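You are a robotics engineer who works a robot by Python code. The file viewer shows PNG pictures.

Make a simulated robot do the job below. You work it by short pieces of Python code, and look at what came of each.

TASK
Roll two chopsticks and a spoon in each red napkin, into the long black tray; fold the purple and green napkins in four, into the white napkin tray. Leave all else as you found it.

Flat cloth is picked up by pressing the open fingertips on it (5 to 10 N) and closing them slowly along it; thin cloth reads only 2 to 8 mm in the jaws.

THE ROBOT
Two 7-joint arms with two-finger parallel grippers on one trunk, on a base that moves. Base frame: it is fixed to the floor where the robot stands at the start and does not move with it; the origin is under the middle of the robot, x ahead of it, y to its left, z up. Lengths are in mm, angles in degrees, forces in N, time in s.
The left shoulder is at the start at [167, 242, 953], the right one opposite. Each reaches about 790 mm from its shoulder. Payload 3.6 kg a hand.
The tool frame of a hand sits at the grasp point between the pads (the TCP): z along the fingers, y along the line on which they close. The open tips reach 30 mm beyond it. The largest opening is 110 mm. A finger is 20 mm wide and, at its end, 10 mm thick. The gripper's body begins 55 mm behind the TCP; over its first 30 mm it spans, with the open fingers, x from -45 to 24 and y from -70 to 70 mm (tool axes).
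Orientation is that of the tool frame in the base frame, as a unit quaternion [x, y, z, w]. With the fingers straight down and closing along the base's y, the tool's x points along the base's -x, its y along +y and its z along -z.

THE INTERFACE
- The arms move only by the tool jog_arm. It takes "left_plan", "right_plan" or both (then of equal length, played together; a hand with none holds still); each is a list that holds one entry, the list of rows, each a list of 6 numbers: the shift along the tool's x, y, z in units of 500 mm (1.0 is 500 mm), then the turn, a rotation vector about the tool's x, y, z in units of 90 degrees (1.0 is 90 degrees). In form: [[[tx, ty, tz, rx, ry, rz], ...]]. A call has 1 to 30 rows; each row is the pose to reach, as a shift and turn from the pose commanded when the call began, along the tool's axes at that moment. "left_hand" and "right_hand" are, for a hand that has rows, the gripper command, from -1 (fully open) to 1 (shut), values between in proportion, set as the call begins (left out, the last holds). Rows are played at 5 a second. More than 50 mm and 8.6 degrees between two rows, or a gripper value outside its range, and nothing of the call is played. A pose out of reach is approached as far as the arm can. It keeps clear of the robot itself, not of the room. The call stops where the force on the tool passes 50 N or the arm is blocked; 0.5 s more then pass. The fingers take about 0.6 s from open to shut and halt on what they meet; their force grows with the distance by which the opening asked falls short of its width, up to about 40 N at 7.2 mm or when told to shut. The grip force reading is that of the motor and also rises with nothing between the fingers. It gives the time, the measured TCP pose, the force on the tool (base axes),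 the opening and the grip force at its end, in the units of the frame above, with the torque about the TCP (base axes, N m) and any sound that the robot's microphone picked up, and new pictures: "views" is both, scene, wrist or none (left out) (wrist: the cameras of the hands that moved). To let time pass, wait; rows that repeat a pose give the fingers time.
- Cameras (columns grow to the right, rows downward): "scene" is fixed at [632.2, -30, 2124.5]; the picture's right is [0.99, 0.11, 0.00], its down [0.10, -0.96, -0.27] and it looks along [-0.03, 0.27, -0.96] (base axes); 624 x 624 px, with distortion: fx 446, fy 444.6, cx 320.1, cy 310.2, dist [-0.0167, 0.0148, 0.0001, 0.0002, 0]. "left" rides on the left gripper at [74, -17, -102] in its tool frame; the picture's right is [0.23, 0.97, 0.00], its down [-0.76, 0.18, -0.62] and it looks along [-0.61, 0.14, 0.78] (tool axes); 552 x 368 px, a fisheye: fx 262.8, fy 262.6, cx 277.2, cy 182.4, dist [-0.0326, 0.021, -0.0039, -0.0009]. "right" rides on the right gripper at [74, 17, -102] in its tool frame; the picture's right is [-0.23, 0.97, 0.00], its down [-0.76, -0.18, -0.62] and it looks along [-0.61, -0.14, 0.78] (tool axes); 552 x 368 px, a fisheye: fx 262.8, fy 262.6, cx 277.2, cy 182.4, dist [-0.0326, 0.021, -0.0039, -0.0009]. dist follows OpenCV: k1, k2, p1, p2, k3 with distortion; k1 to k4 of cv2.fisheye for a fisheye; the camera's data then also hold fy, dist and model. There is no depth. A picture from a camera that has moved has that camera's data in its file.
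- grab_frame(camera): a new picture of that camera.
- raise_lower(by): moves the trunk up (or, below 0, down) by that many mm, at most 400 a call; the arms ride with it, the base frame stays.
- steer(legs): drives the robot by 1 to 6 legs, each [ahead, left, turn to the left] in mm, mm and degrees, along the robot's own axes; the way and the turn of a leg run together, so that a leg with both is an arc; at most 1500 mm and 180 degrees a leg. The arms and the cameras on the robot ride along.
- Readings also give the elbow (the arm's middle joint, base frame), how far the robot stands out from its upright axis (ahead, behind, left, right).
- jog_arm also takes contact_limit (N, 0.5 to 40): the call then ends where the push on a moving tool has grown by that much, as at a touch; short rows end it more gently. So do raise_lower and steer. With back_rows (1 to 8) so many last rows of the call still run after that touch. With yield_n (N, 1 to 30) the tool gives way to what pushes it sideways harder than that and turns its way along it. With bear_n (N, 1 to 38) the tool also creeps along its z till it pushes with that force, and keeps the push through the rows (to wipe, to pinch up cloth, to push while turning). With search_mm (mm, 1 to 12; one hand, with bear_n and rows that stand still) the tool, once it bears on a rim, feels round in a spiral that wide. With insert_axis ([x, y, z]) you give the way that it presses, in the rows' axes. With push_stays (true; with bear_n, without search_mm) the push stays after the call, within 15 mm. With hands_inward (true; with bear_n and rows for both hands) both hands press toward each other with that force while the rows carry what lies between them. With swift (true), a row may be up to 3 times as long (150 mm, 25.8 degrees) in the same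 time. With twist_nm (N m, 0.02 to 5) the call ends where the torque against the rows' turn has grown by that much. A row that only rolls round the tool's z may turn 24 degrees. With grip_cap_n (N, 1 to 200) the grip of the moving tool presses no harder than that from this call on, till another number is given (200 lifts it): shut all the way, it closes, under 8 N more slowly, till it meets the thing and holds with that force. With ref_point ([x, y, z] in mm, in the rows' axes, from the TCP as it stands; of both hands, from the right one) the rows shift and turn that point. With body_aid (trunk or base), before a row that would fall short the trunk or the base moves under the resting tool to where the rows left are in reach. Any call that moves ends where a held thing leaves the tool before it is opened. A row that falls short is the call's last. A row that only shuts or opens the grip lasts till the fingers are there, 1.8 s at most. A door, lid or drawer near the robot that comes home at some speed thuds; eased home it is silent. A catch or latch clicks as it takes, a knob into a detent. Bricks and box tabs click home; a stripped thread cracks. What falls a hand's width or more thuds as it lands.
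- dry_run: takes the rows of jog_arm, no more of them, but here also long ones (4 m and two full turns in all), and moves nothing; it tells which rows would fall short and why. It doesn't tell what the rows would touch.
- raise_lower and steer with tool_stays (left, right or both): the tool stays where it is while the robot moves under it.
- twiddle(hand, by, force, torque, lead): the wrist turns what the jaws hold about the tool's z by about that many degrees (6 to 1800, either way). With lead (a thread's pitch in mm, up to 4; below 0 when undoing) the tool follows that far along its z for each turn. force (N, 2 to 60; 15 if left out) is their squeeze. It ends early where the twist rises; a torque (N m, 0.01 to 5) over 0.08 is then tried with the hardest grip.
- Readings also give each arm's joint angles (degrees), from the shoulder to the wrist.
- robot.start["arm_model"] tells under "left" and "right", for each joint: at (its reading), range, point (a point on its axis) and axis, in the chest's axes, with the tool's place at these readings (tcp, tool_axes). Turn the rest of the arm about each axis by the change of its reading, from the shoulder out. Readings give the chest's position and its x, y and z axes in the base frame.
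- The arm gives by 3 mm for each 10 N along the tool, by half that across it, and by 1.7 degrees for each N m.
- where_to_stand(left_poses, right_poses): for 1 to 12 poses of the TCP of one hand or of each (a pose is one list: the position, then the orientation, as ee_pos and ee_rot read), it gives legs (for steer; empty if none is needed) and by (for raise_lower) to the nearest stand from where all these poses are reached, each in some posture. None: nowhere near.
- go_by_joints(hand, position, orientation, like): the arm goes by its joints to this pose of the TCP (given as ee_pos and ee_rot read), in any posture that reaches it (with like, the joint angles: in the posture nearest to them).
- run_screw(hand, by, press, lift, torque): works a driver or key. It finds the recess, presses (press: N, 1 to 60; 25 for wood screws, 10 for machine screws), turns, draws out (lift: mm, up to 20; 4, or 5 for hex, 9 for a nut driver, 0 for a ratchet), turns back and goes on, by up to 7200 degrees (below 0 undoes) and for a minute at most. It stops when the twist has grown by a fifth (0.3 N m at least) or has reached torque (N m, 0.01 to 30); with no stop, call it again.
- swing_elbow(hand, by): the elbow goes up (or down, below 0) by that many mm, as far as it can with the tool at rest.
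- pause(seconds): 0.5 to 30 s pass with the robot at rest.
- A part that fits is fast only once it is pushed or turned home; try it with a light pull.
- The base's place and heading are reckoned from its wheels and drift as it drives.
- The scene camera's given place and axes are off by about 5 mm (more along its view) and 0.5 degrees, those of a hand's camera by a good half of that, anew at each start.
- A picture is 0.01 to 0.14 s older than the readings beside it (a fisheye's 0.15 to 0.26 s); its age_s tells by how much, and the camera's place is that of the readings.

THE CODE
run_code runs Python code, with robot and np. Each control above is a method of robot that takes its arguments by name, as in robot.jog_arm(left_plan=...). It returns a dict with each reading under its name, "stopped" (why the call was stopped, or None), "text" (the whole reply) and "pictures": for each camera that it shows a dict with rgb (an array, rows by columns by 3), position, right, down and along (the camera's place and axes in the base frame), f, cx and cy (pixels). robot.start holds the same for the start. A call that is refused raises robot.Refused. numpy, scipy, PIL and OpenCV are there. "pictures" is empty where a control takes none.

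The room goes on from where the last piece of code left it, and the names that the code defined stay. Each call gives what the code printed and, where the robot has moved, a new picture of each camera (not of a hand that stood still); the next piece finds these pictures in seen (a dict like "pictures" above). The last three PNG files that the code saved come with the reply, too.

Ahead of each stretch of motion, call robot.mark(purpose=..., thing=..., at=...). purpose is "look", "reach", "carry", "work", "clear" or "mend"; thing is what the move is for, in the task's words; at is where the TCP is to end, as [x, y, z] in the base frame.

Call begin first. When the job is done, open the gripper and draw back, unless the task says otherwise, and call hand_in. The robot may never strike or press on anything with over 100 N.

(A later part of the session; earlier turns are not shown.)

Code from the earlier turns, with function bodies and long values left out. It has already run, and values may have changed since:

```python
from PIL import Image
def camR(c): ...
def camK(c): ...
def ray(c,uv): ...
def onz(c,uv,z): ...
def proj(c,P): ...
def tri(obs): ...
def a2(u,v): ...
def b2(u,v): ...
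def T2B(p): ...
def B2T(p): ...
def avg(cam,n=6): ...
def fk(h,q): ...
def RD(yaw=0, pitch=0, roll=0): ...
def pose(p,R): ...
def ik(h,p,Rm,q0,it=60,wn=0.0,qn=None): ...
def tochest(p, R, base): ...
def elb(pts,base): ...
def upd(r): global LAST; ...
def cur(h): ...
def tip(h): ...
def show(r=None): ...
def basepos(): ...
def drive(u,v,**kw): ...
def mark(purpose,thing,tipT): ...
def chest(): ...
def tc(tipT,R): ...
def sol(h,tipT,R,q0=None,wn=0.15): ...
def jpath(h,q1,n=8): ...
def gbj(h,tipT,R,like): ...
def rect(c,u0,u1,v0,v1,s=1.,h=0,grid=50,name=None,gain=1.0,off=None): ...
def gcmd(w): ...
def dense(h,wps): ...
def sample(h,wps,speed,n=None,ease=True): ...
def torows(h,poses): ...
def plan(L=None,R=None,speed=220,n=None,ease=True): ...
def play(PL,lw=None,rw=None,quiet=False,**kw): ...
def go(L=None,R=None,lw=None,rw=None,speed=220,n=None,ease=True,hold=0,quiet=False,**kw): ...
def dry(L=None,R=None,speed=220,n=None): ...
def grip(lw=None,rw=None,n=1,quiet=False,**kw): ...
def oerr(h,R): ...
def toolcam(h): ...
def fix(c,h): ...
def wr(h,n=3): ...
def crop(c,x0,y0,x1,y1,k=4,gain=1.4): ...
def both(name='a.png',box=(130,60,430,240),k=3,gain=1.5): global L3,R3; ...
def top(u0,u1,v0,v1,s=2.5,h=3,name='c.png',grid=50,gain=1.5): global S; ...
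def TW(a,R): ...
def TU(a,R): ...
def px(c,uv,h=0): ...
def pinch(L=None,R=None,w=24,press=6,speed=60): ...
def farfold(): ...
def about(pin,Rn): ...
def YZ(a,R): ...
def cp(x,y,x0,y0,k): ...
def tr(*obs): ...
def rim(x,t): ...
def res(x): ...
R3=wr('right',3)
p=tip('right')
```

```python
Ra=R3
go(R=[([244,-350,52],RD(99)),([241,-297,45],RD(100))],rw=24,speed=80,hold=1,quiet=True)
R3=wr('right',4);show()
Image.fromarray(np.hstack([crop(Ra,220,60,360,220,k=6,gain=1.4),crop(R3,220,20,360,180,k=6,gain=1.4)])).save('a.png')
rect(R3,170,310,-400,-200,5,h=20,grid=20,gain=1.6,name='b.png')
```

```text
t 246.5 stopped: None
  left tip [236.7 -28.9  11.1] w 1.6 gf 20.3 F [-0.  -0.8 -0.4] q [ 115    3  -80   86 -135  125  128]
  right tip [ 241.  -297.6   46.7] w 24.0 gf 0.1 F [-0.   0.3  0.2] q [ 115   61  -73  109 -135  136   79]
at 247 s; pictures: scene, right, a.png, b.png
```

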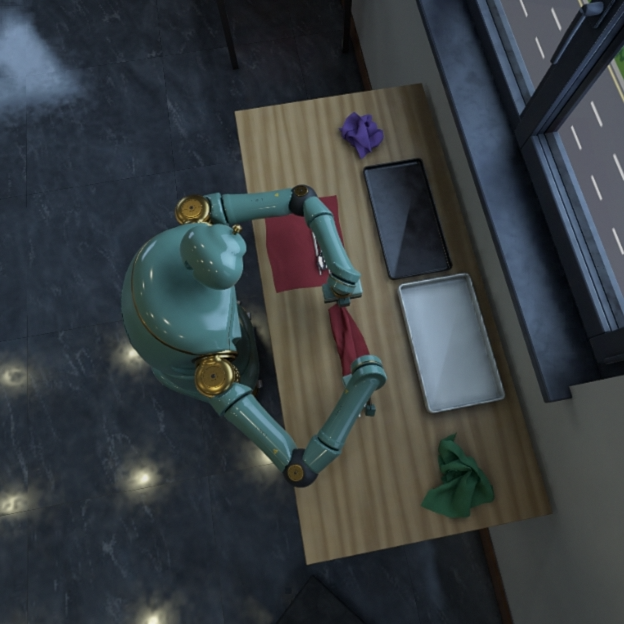

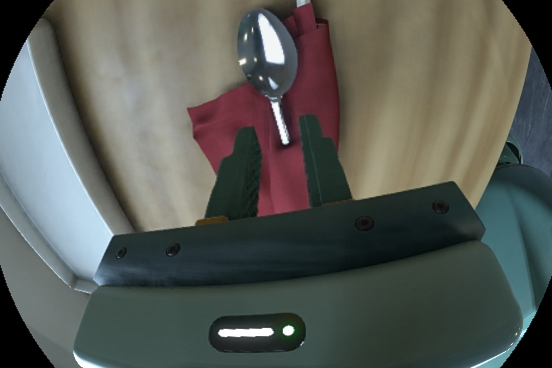

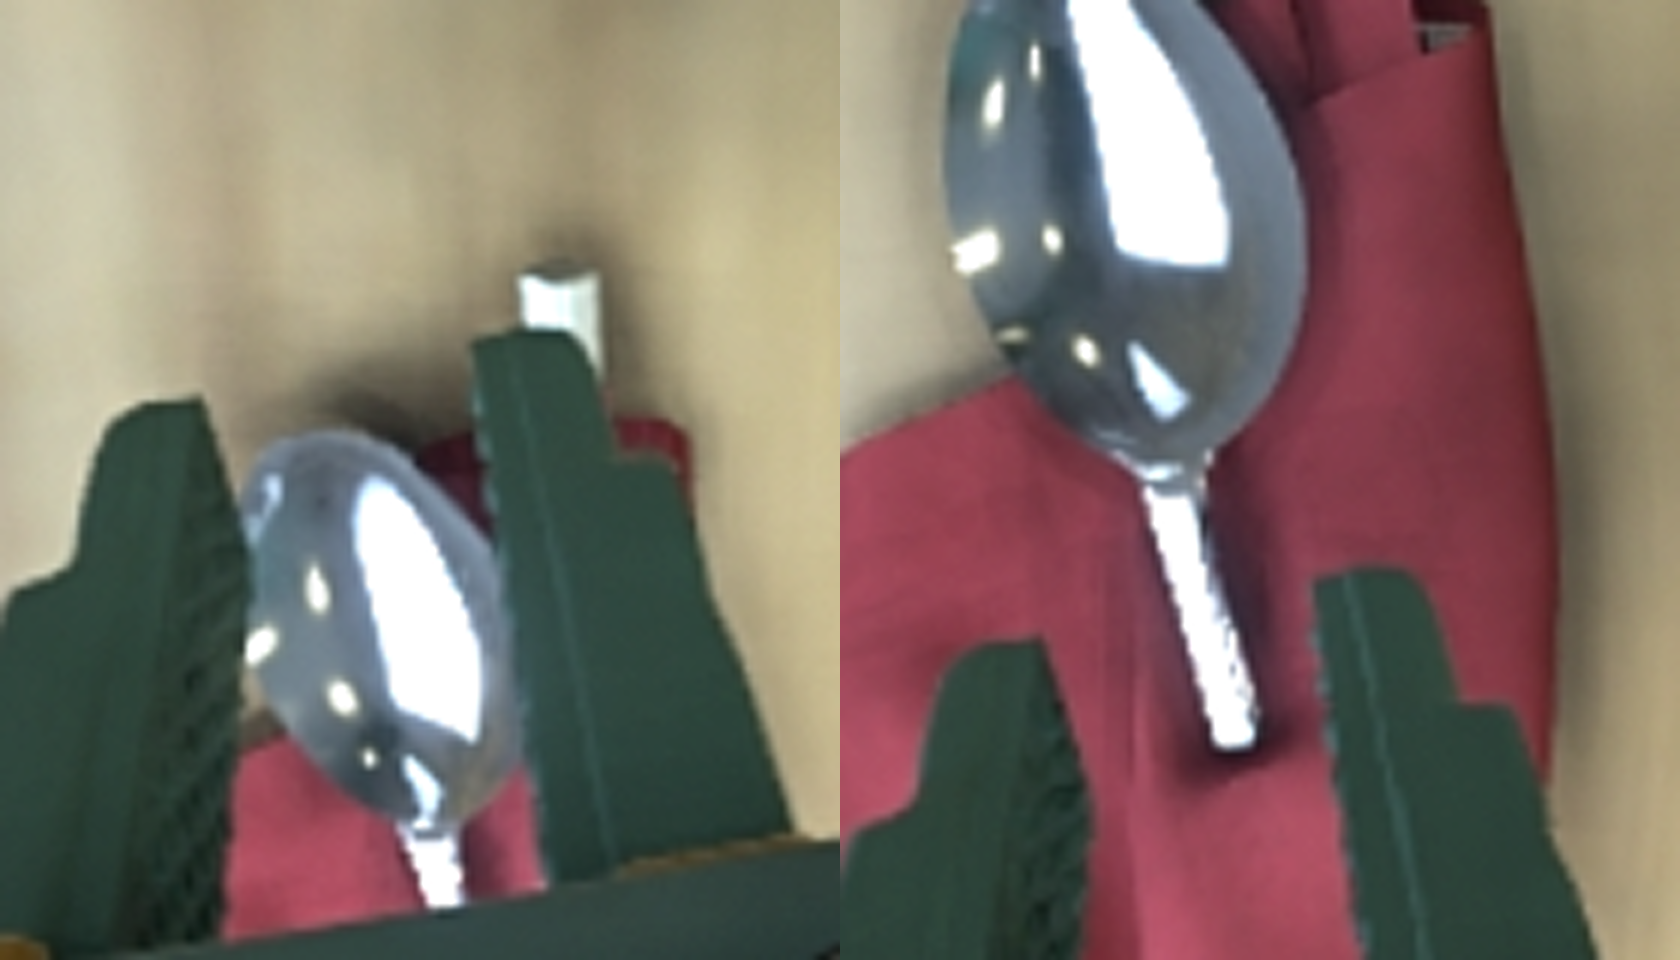

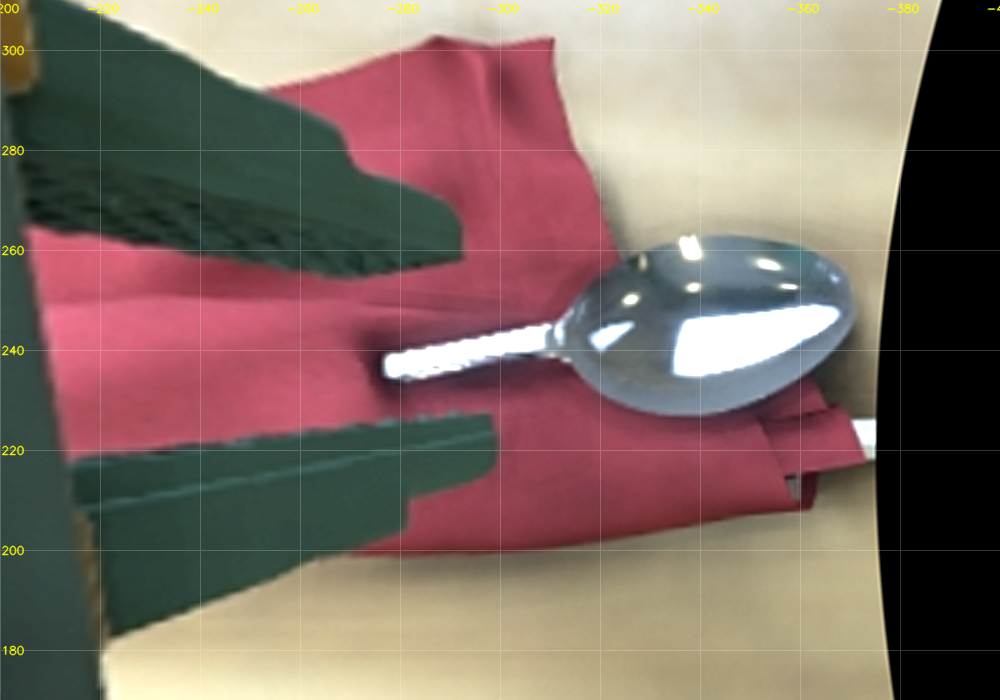

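```python
J,e=tr((Ra,cp(430,835,220,60,6)),(R3,cp(1175-840,487,220,20,6)));print(J,e)
zz=float(np.clip(J[2]-2-7,8,22))
q=px(R3,cp(1203-840,610,220,20,6),J[2]-2);print(q,zz)
go(R=[([q[0],q[1],zz+12],RD(99))],rw=14,speed=40,hold=1,quiet=True)
r=go(R=[([q[0],q[1],zz],RD(99))],speed=18,ease=False,contact_limit=2.5)
grip(rw=0,n=1,grip_cap_n=20)
R3=wr('right',3)
Image.fromarray(crop(R3,220,20,360,200,k=6,gain=1.4)).save('a.png')
```

```text
[ 242.6 -307.7   14.2] 0.5
[ 239.8 -291.2   12.2] 8.0
t 251.6 stopped: stopped in row 4 (right hand): the force on the tool changed by as much as was asked; the commanded pose now lies on the row's line, as far along as the tool got
  left tip [237.  -28.6  12. ] w 1.6 gf 21.0 F [-0.1 -0.1  0.3] q [ 115    3  -80   86 -135  125  128]
  right tip [ 239.2 -289.5   11.5] w 14.2 gf 0.1 F [-0.5 -0.7  2.1] q [ 108   62  -71  111 -135  130   84]
t 252.8 stopped: None
  left tip [237.1 -28.7  12. ] w 1.6 gf 20.2 F [ 0.2 -0.2 -0.4] q [ 115    3  -80   86 -135  125  128]
  right tip [ 239.  -290.6   10.8] w 5.3 gf 21.3 F [0.9 0.1 0.5] q [ 108   61  -71  111 -135  130   84]
at 253 s; pictures: scene, right, a.png
```

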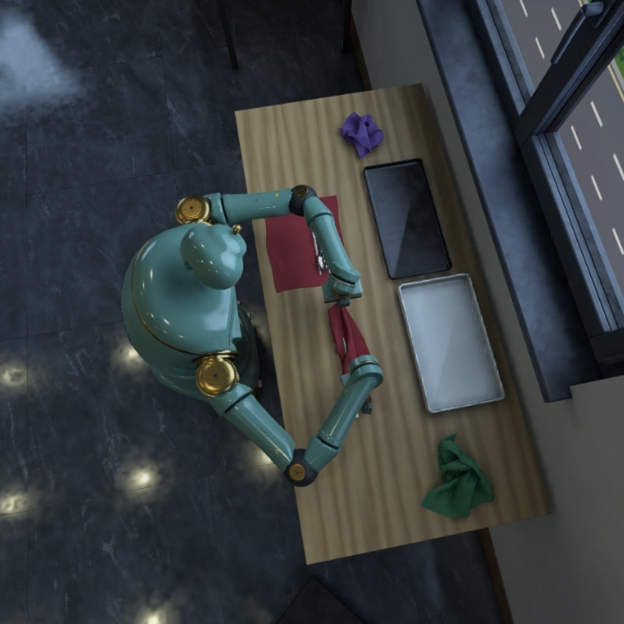

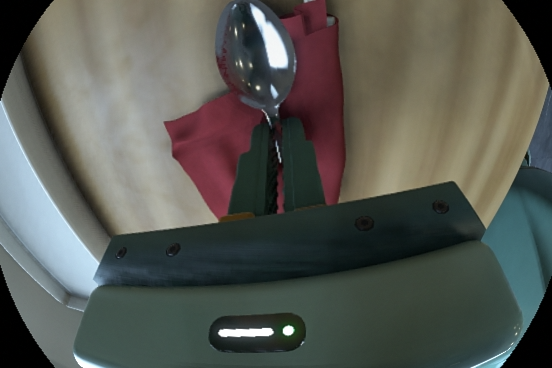

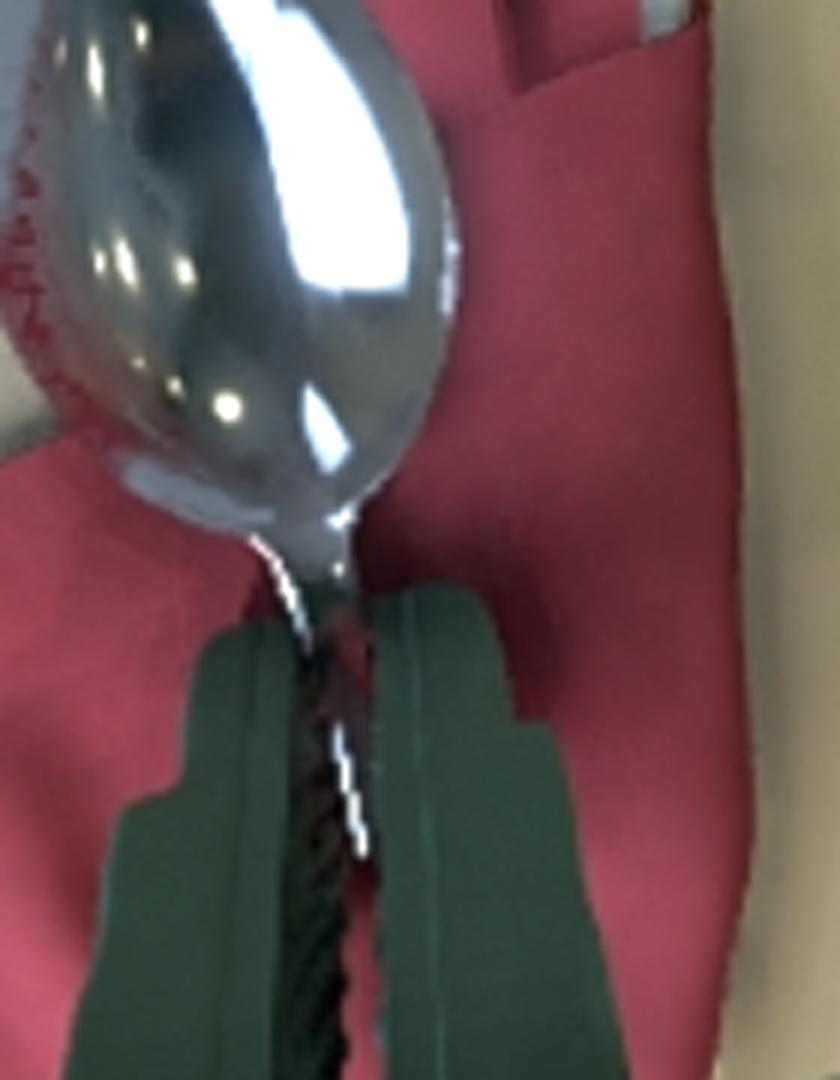

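```python
p=tip('right')
r=go(R=[(p+[2,-15,9],RD(99)),(p+[14,-135,16],RD(99))],speed=25,ease=False,contact_limit=12)
both(k=3,box=(100,0,540,240));top(100,340,-520,20,s=2.6)
```

```text
t 258.6 stopped: stopped in row 26 (right hand): the force on the tool changed by as much as was asked; the commanded pose now lies on the row's line, as far along as the tool got
  left tip [236.9 -33.5  11.1] w 1.6 gf 20.7 F [ 0.  -0.3  0.2] q [ 115    3  -79   86 -135  125  128]
  right tip [ 250.7 -405.3   25.4] w 5.3 gf 20.8 F [-0.2 -0.5 -0.8] q [ 113   72  -74   99 -136  130   62]
at 259 s; pictures: scene, right, a.png, c.png
```

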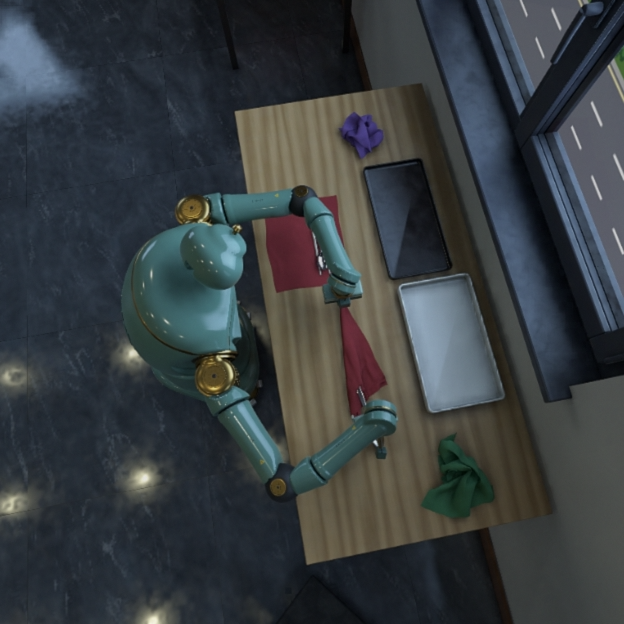

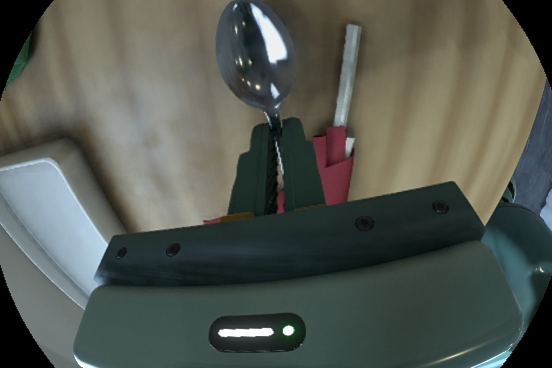

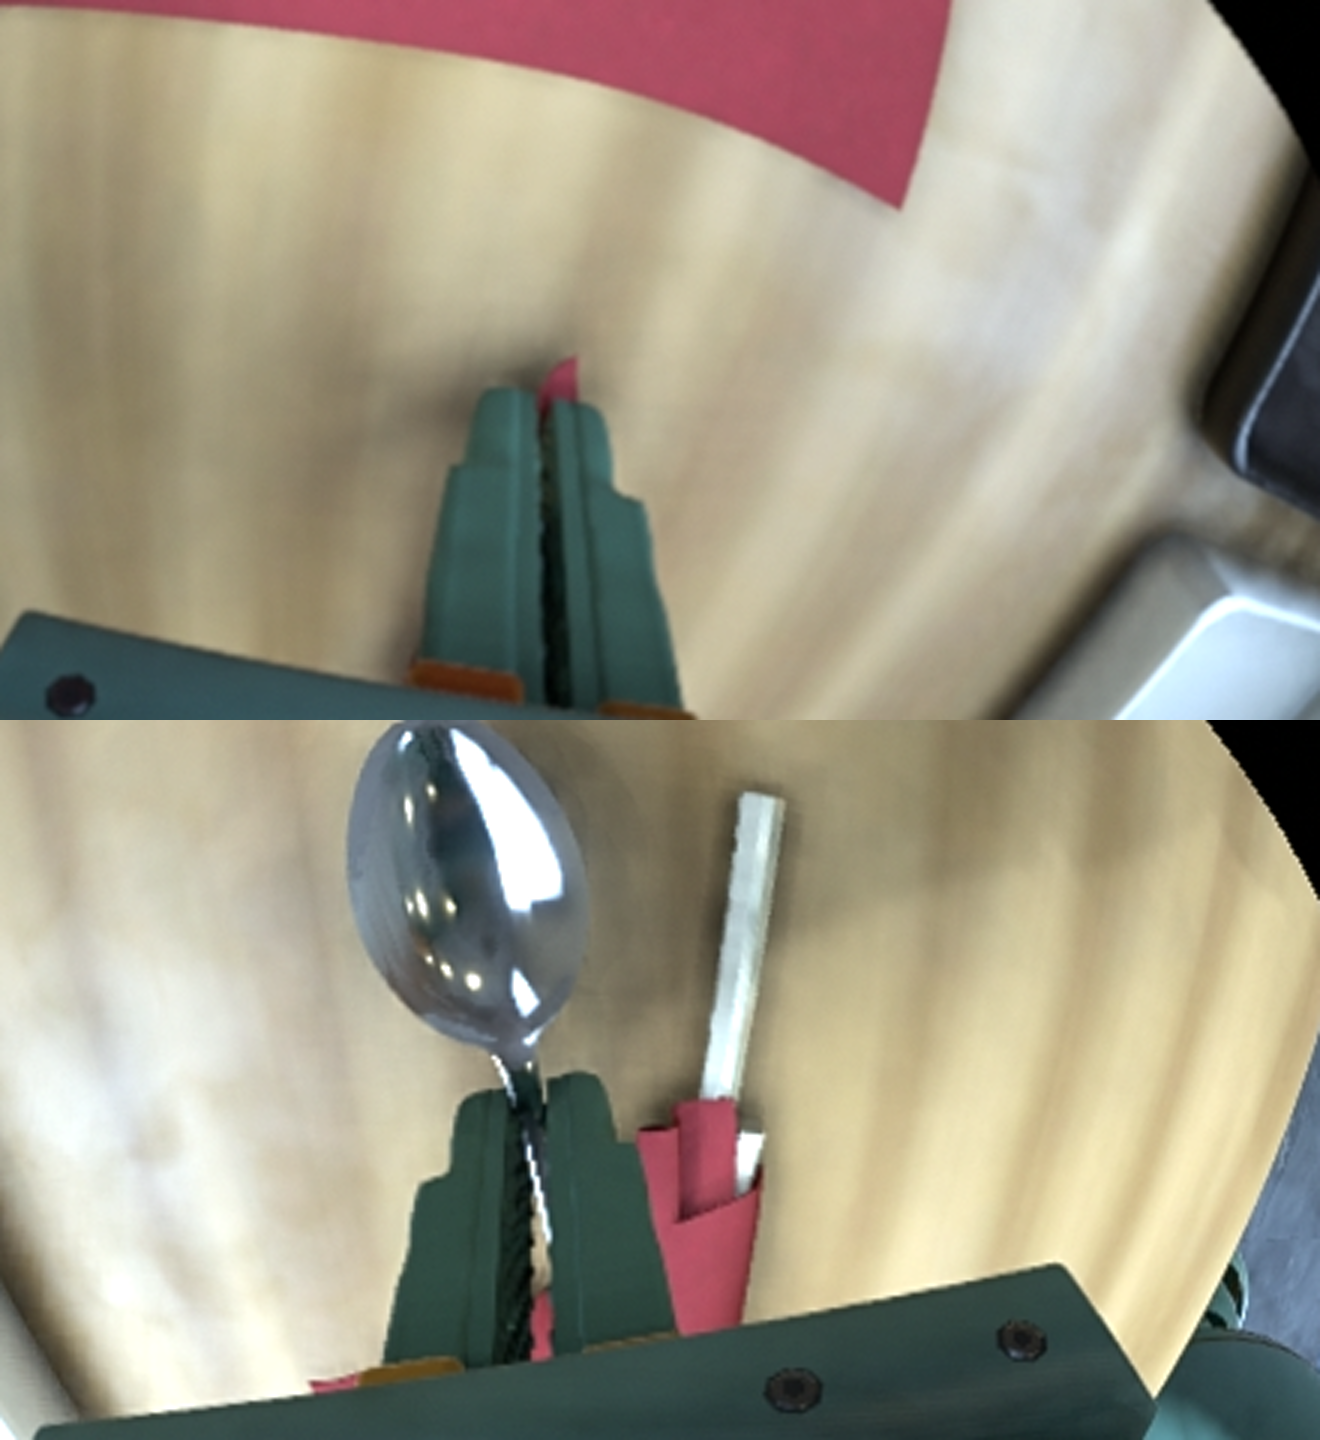

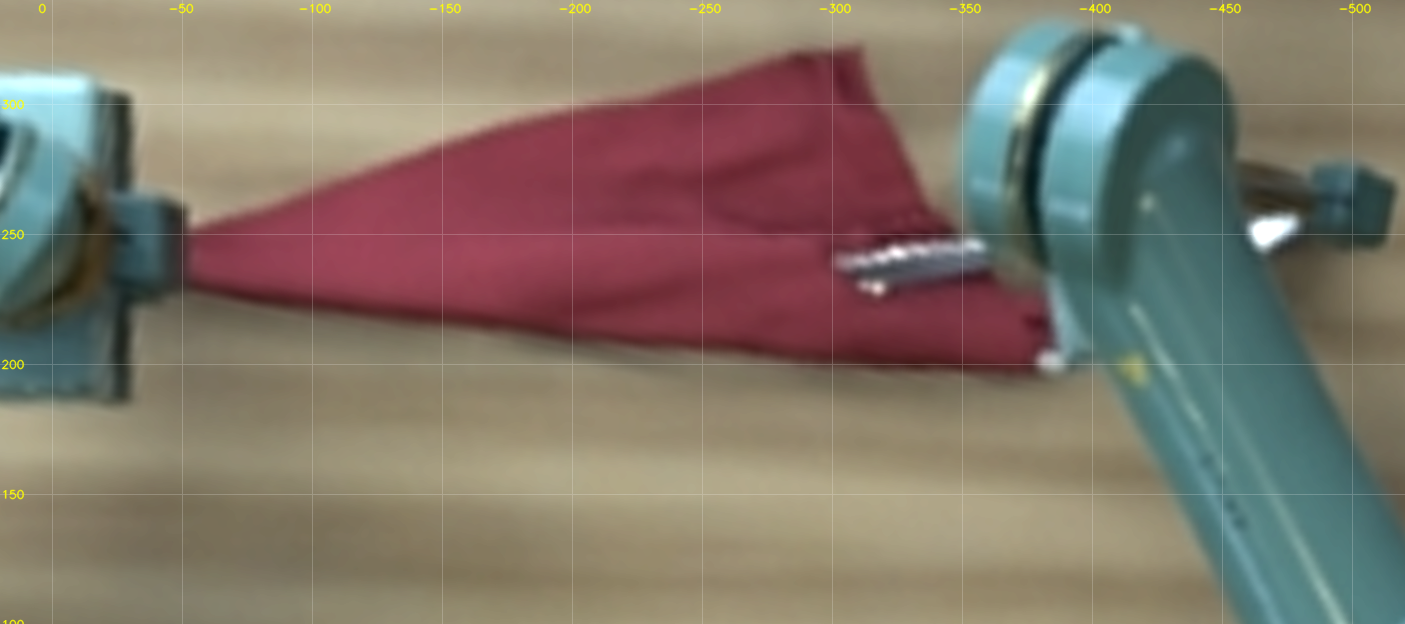

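```python
p=tip('right')
r=go(R=[(p+[1,-6,18],RD(99)),(p+[3,-30,35],RD(99))],speed=20,ease=False,contact_limit=16)
top(100,340,-520,20,s=2.6)
```

```text
t 261.6 stopped: None
  left tip [237.  -32.   12.3] w 1.6 gf 20.7 F [ 0.9 -3.9 -0.1] q [ 115    3  -79   86 -135  125  128]
  right tip [ 256.  -435.4   61.3] w 5.3 gf 21.3 F [-0.4  4.8 -1.5] q [ 121   71  -78   93 -140  138   51]
at 262 s; pictures: scene, right, c.png
```

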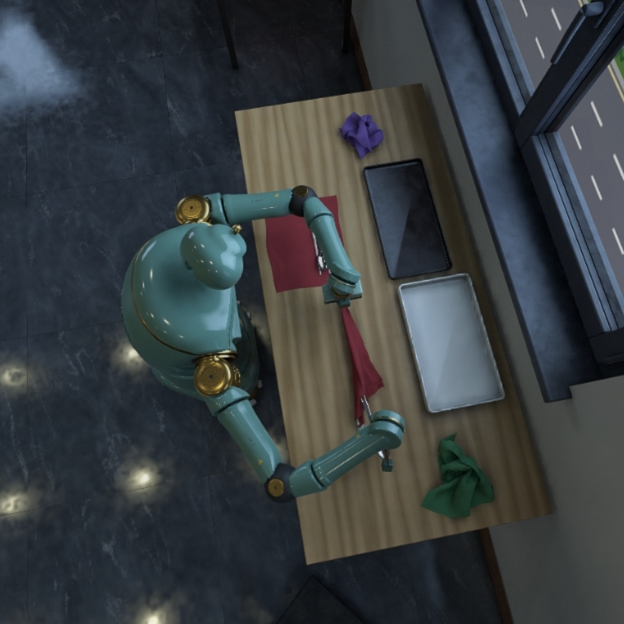

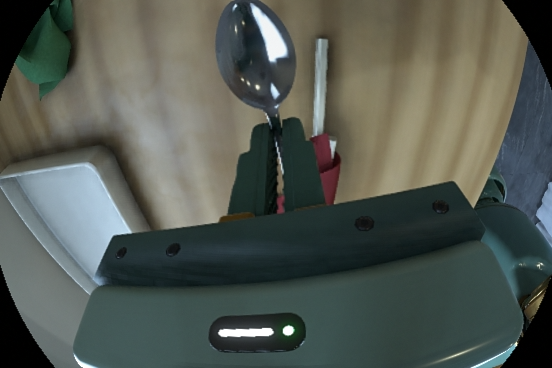

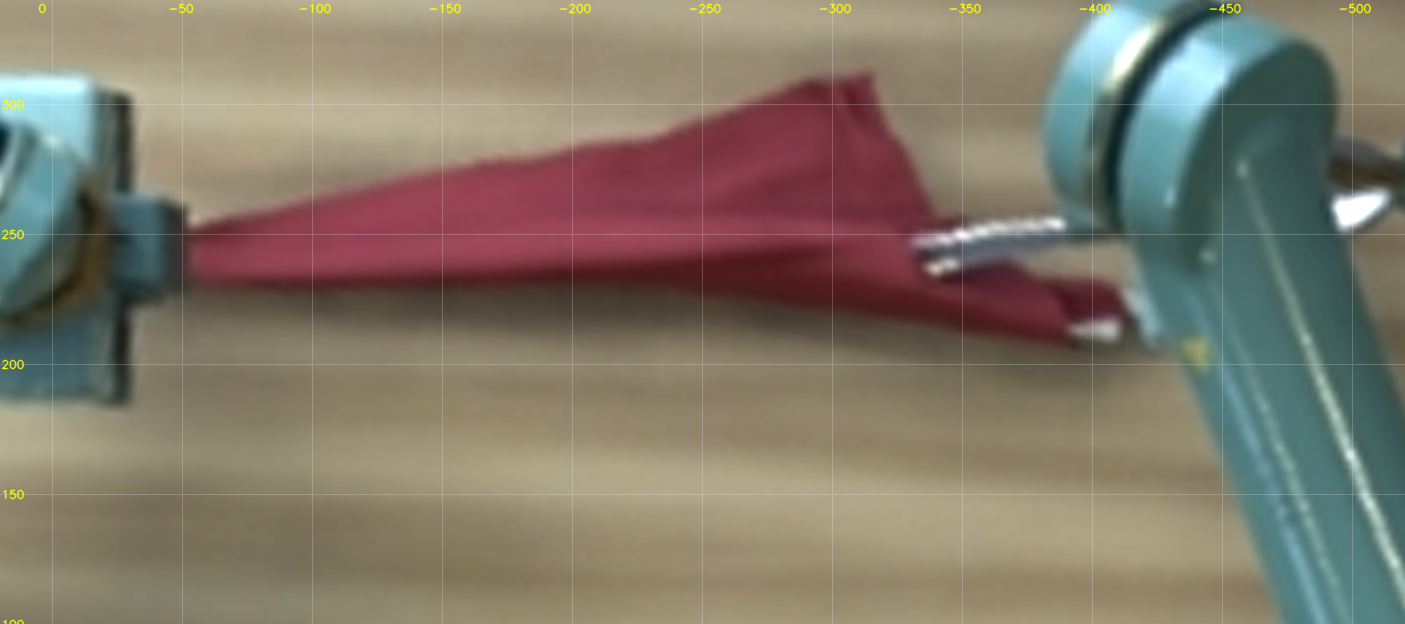

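```python
p=tip('right')
r=go(R=[(p+[2,-26,-6],TW(30,RD(99)))],speed=25,n=12,ease=False,contact_limit=16)
top(100,340,-520,20,s=2.6)
```

```text
t 266.7 stopped: None
  left tip [236.8 -32.4  12.4] w 1.6 gf 20.6 F [ 0.9 -5.7  0. ] q [ 115    3  -79   86 -135  125  128]
  right tip [ 256.5 -457.5   55.6] w 5.3 gf 20.9 F [-0.4  5.1 -0.6] q [ 107   93  -68  114 -121   90   78]
at 267 s; pictures: scene, right, c.png
```

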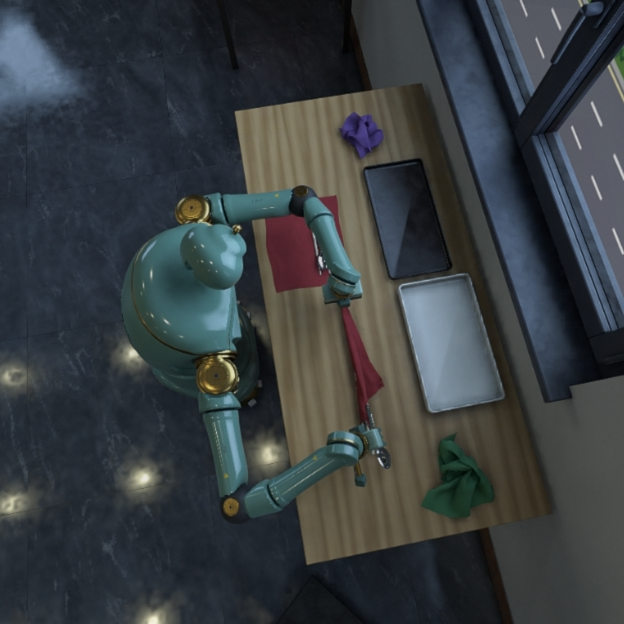

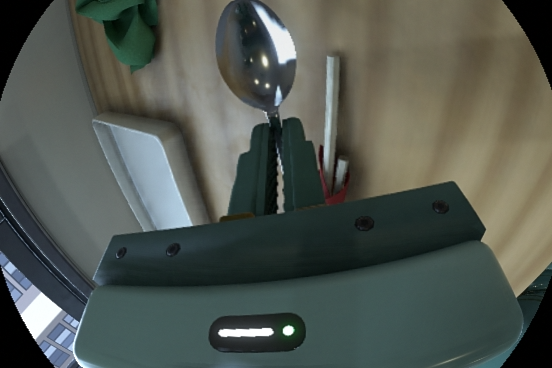

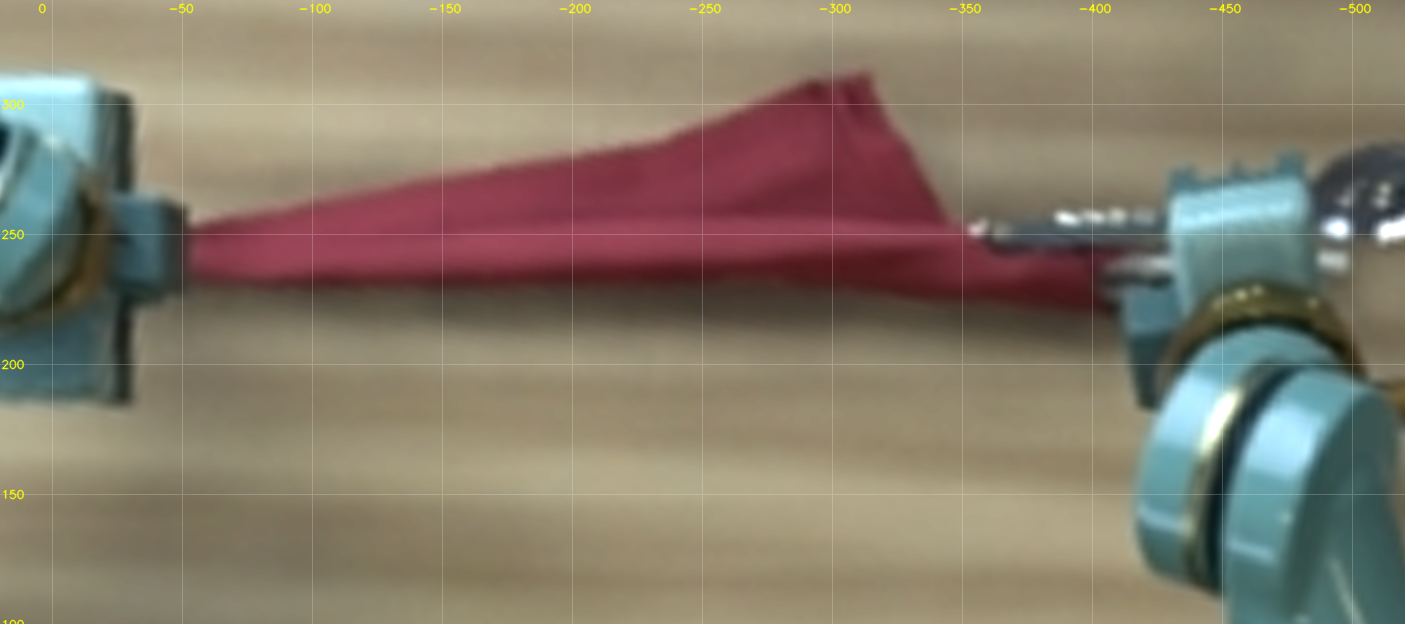

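```python
p=tip('right')
r=go(R=[(p+[0,-36,-6],RD(97))],speed=25,n=12,ease=False,contact_limit=14)
top(100,340,-560,-20,s=2.6)
```

```text
t 270.6 stopped: None
  left tip [236.8 -31.4  12.1] w 1.6 gf 20.7 F [-0.2 -0.5  0.3] q [ 115    3  -79   86 -135  125  128]
  right tip [ 257.1 -496.2   47.4] w 5.3 gf 20.6 F [-0.1  0.2  0.1] q [ 116   74  -74   84 -143  136   42]
at 271 s; pictures: scene, right, c.png
```

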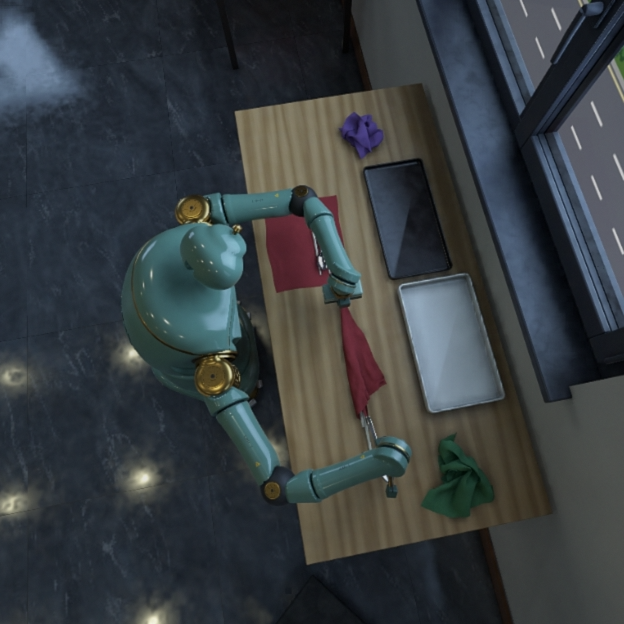

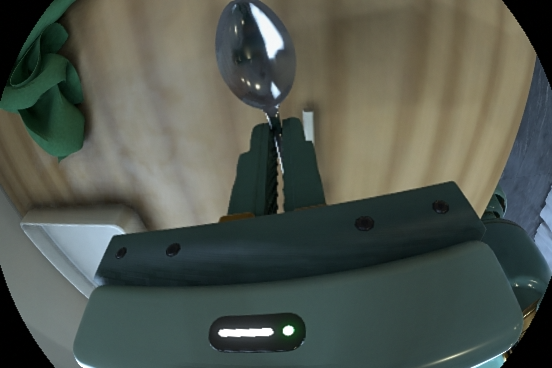

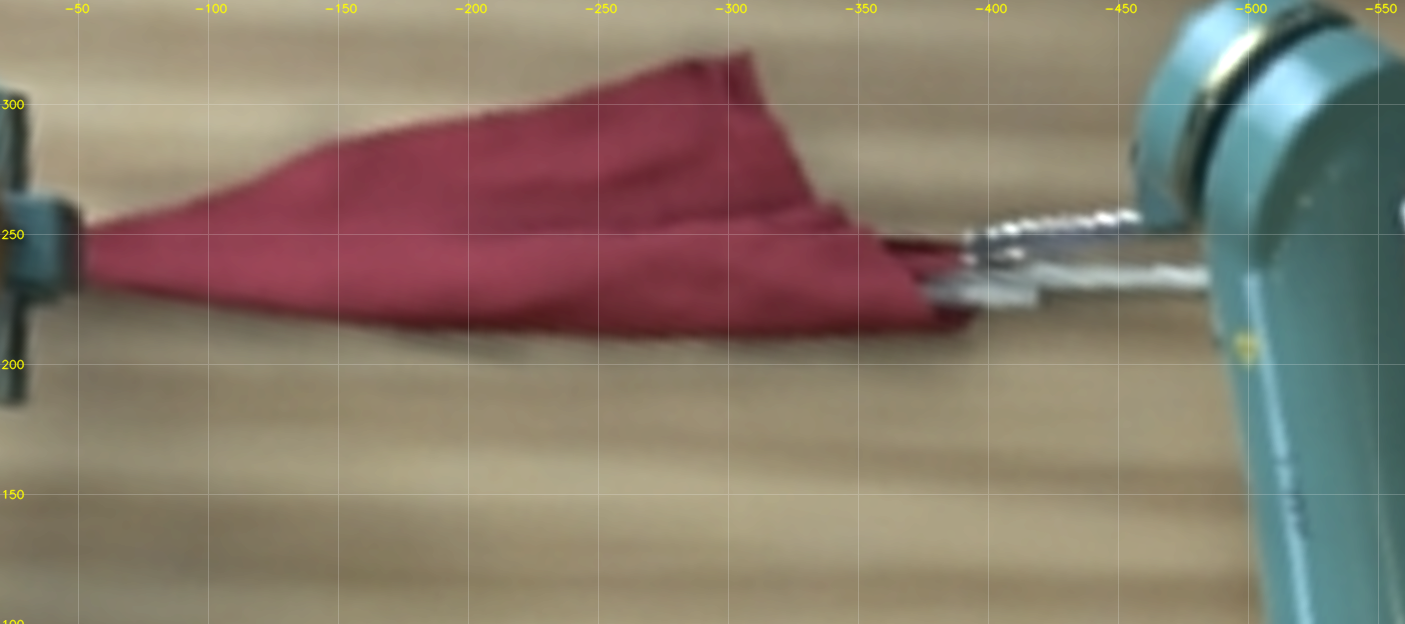

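```python
mark('mend','spoon',[290,-570,10])
Rw=[([262,-520,55],RD(140)),([275,-548,55],RD(200)),([288,-566,45],RD(255)),([290,-570,30],RD(270))]
dry(R=Rw)
go(R=Rw,speed=120,hold=1)
r=go(R=[([290,-570,4],RD(270))],speed=24,ease=False,contact_limit=2)
```

```text
23 every row is in reach
t 275.6 stopped: None
  left tip [237.6 -32.4  13.1] w 1.6 gf 20.9 F [0.4 0.1 0.6] q [ 115    3  -79   86 -135  125  128]
  right tip [ 290.4 -570.3   30.1] w 5.3 gf 20.8 F [0.  0.  0.2] q [ 131   66 -100   57 -129  122 -140]
t 277.4 stopped: stopped in row 6 (right hand): the force on the tool changed by as much as was asked; the commanded pose now lies on the row's line, as far along as the tool got
  left tip [237.5 -32.4  13.1] w 1.6 gf 20.3 F [ 0.   0.  -0.3] q [ 115    3  -79   86 -135  125  128]
  right tip [ 289.  -570.8    9.2] w 5.3 gf 21.3 F [-0.5  0.3  1. ] q [ 128   67  -98   58 -127  118 -138]
at 277 s; pictures: scene, right
```

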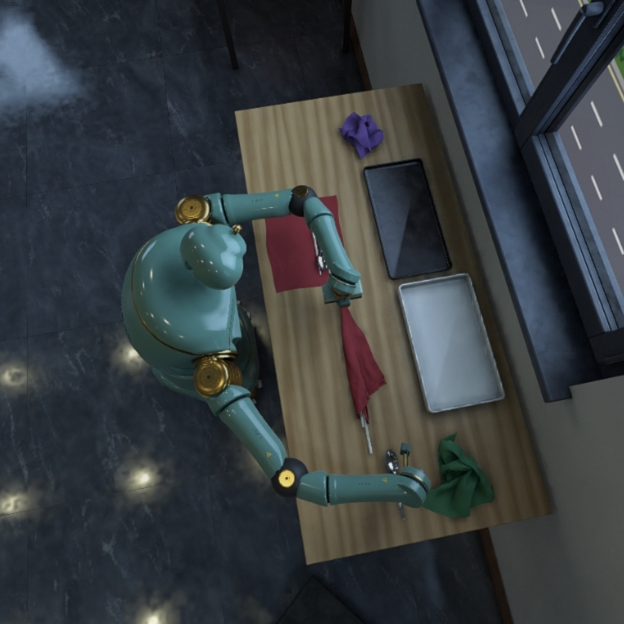

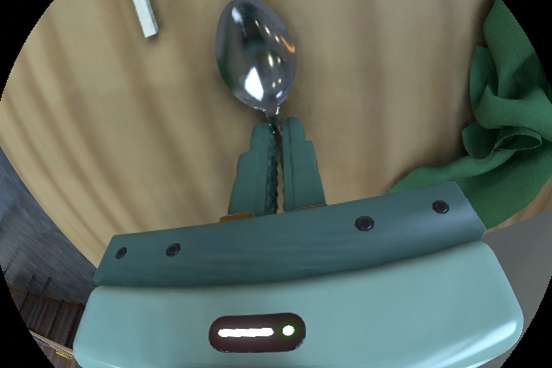

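```python
import inspect
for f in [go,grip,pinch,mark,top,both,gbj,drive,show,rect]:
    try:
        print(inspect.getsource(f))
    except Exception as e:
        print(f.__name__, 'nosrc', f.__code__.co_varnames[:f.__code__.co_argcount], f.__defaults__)
show()
top(0,720,-760,760,1.0,'top.png')
```

```text
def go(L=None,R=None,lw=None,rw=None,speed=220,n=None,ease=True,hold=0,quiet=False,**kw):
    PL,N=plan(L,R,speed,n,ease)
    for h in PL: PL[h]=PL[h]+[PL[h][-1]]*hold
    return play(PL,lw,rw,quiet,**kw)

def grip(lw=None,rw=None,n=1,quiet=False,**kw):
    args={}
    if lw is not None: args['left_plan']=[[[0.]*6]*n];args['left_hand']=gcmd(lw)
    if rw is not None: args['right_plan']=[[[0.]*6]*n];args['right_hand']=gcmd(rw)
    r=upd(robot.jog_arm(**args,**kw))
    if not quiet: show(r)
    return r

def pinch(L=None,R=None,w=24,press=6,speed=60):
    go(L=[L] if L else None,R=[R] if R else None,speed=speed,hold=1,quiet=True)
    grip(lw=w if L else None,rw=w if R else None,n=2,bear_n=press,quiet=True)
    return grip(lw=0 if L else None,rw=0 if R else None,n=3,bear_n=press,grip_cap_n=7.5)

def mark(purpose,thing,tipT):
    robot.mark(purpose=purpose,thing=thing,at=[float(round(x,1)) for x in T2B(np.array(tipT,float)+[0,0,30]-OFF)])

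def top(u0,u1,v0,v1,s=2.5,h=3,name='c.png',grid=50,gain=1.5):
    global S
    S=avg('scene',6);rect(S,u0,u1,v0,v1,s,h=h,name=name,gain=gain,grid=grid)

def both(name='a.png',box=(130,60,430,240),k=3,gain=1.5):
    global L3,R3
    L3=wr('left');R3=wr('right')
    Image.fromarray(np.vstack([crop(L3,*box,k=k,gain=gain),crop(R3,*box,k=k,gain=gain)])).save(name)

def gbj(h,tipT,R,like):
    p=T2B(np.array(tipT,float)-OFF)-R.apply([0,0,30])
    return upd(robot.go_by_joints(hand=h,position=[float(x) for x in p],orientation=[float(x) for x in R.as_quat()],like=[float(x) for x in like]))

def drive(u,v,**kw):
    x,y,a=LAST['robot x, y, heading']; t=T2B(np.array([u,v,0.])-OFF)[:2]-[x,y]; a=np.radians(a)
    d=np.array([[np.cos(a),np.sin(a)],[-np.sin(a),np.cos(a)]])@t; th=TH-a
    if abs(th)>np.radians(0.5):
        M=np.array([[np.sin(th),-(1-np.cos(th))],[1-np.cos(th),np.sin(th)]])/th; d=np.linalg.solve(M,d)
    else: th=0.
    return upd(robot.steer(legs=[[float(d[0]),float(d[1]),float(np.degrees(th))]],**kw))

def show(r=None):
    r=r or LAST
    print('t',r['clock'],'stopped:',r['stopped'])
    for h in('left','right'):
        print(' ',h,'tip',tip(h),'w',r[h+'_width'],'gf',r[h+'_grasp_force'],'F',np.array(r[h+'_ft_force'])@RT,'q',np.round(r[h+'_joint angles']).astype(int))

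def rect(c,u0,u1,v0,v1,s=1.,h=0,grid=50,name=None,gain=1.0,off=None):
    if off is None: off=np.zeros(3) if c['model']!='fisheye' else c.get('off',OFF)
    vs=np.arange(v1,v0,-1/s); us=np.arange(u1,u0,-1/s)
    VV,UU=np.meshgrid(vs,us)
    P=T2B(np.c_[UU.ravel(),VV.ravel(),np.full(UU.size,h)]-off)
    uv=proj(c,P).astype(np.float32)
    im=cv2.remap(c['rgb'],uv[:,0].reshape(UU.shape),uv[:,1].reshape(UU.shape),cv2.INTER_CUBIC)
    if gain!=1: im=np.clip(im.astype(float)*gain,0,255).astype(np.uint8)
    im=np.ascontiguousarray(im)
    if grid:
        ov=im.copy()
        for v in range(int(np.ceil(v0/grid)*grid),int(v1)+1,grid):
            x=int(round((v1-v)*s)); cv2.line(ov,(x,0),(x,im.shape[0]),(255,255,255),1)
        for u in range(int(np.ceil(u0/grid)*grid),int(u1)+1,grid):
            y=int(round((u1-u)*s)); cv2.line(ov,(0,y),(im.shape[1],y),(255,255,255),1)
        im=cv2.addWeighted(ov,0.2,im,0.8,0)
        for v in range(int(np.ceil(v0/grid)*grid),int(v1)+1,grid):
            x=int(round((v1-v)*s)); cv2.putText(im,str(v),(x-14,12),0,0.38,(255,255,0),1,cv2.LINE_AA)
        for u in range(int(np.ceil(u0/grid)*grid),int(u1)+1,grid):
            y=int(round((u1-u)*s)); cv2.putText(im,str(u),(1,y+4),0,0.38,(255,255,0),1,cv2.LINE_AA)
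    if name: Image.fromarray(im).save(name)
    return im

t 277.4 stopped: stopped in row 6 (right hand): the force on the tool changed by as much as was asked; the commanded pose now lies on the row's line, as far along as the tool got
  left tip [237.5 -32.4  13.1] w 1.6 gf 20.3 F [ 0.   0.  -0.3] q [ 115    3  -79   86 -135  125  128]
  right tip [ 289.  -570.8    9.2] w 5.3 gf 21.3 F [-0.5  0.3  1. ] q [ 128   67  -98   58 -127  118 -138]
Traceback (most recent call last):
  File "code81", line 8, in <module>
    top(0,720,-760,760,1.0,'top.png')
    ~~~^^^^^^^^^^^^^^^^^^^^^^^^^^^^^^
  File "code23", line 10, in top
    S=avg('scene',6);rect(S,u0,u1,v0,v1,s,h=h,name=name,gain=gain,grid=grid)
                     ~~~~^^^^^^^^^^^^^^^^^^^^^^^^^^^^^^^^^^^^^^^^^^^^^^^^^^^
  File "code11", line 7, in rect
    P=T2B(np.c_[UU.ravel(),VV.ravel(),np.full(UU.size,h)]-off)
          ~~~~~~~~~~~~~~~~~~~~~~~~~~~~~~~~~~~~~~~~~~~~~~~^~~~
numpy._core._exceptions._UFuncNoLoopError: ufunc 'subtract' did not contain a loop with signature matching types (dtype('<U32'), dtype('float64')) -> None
at 277 s; pictures: none, as the robot has not moved
```

```python
top(0,720,-760,760,1.0,name='top.png')
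top(100,420,-740,20,2.0,name='top2.png')
```

```text
at 277 s; pictures: top.png, top2.png
```

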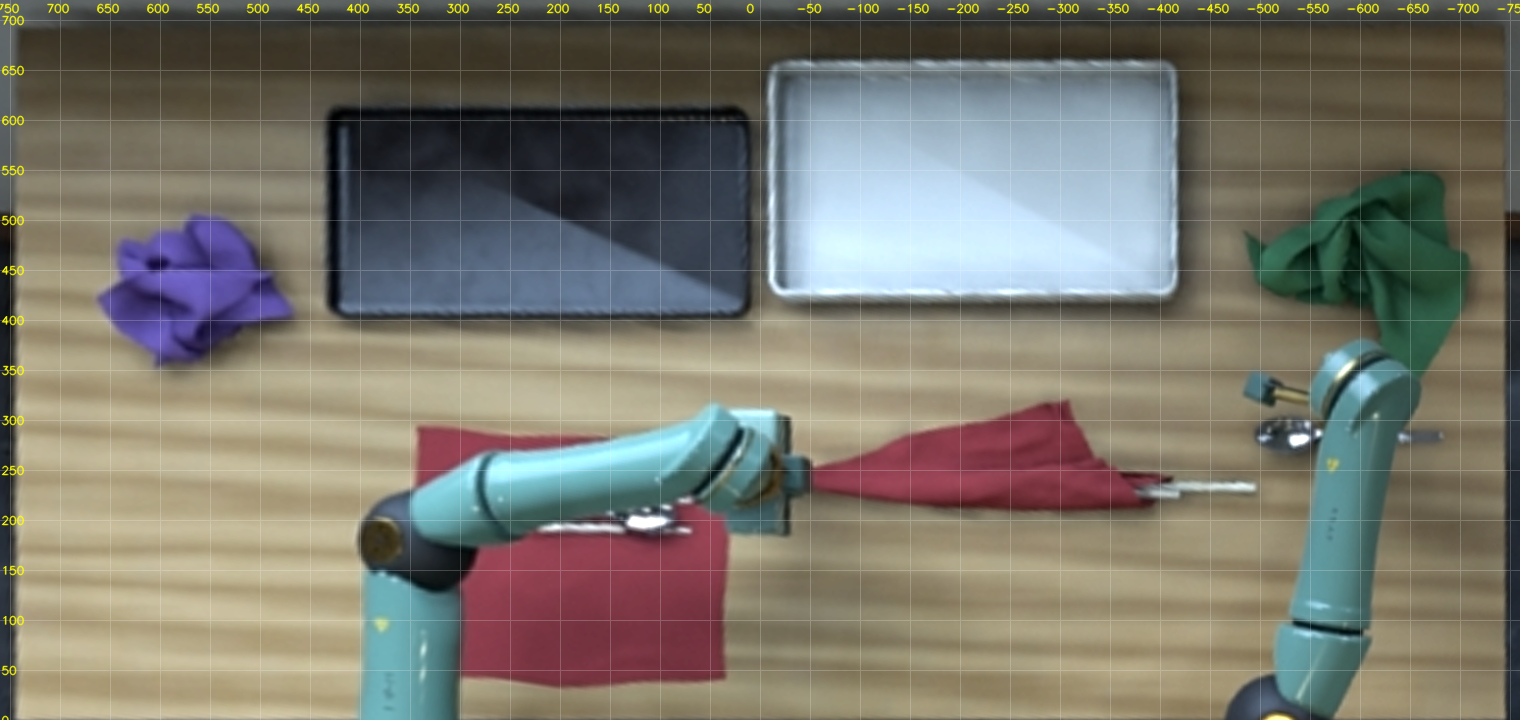

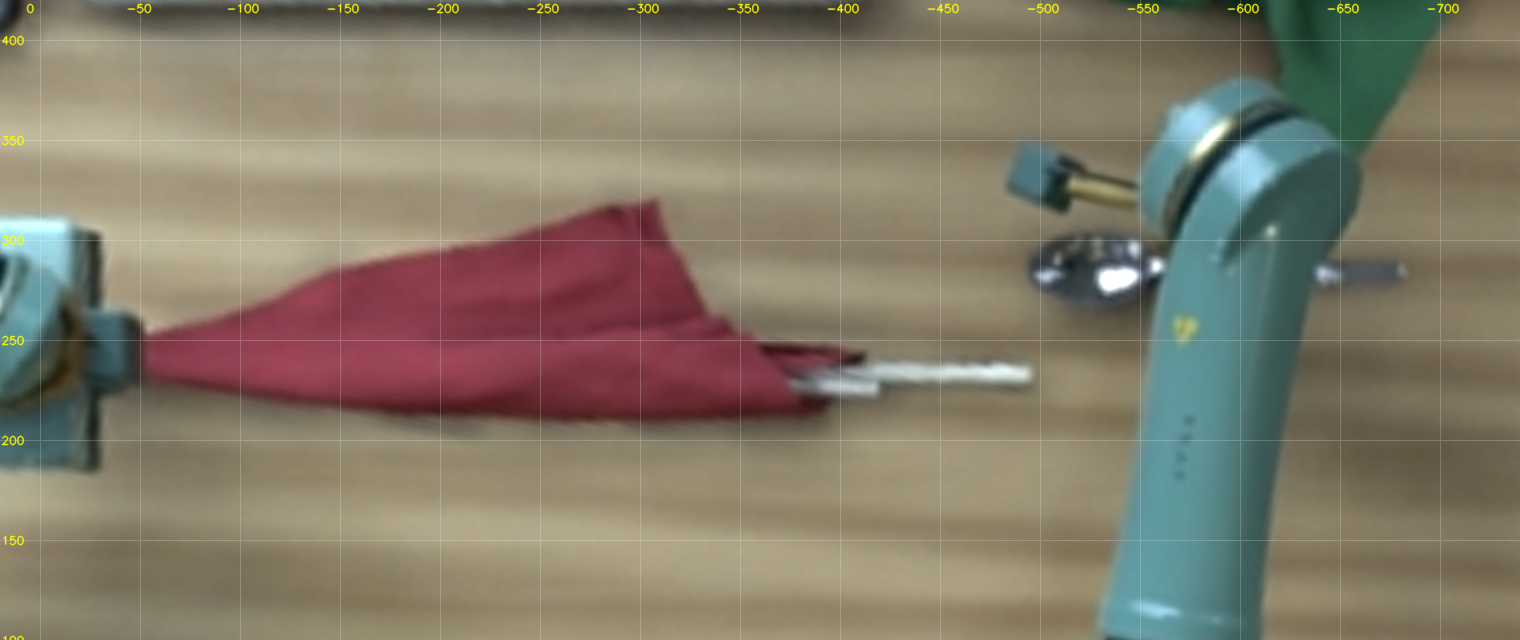

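```python
R270=RD(270)
mark('clear','spoon',[289,-571,50])
grip(rw=20,n=2,quiet=True)
go(R=[([289,-571,30],R270)],rw=20,speed=120,quiet=True)
mark('mend','chopsticks',[231,-415,60])
go(R=[([275,-540,60],R270),([231,-425,55],R270)],rw=28,speed=200)
R3=wr('right')
Image.fromarray(crop(R3,100,20,460,300,k=3,gain=1.5)).save('a.png')
rect(R3,170,300,-520,-330,5,h=3,name='b.png',grid=10,gain=1.5)
```

```text
t 280.7 stopped: None
  left tip [237.6 -32.5  13.2] w 1.6 gf 20.2 F [-0.2  0.2 -0.9] q [ 115    3  -79   86 -135  125  128]
  right tip [ 230.8 -425.4   54.7] w 28.3 gf 0.1 F [ 0.3 -0.1  0.1] q [ 134   76  -94  100 -130  130 -111]
at 281 s; pictures: scene, right, a.png, b.png
```

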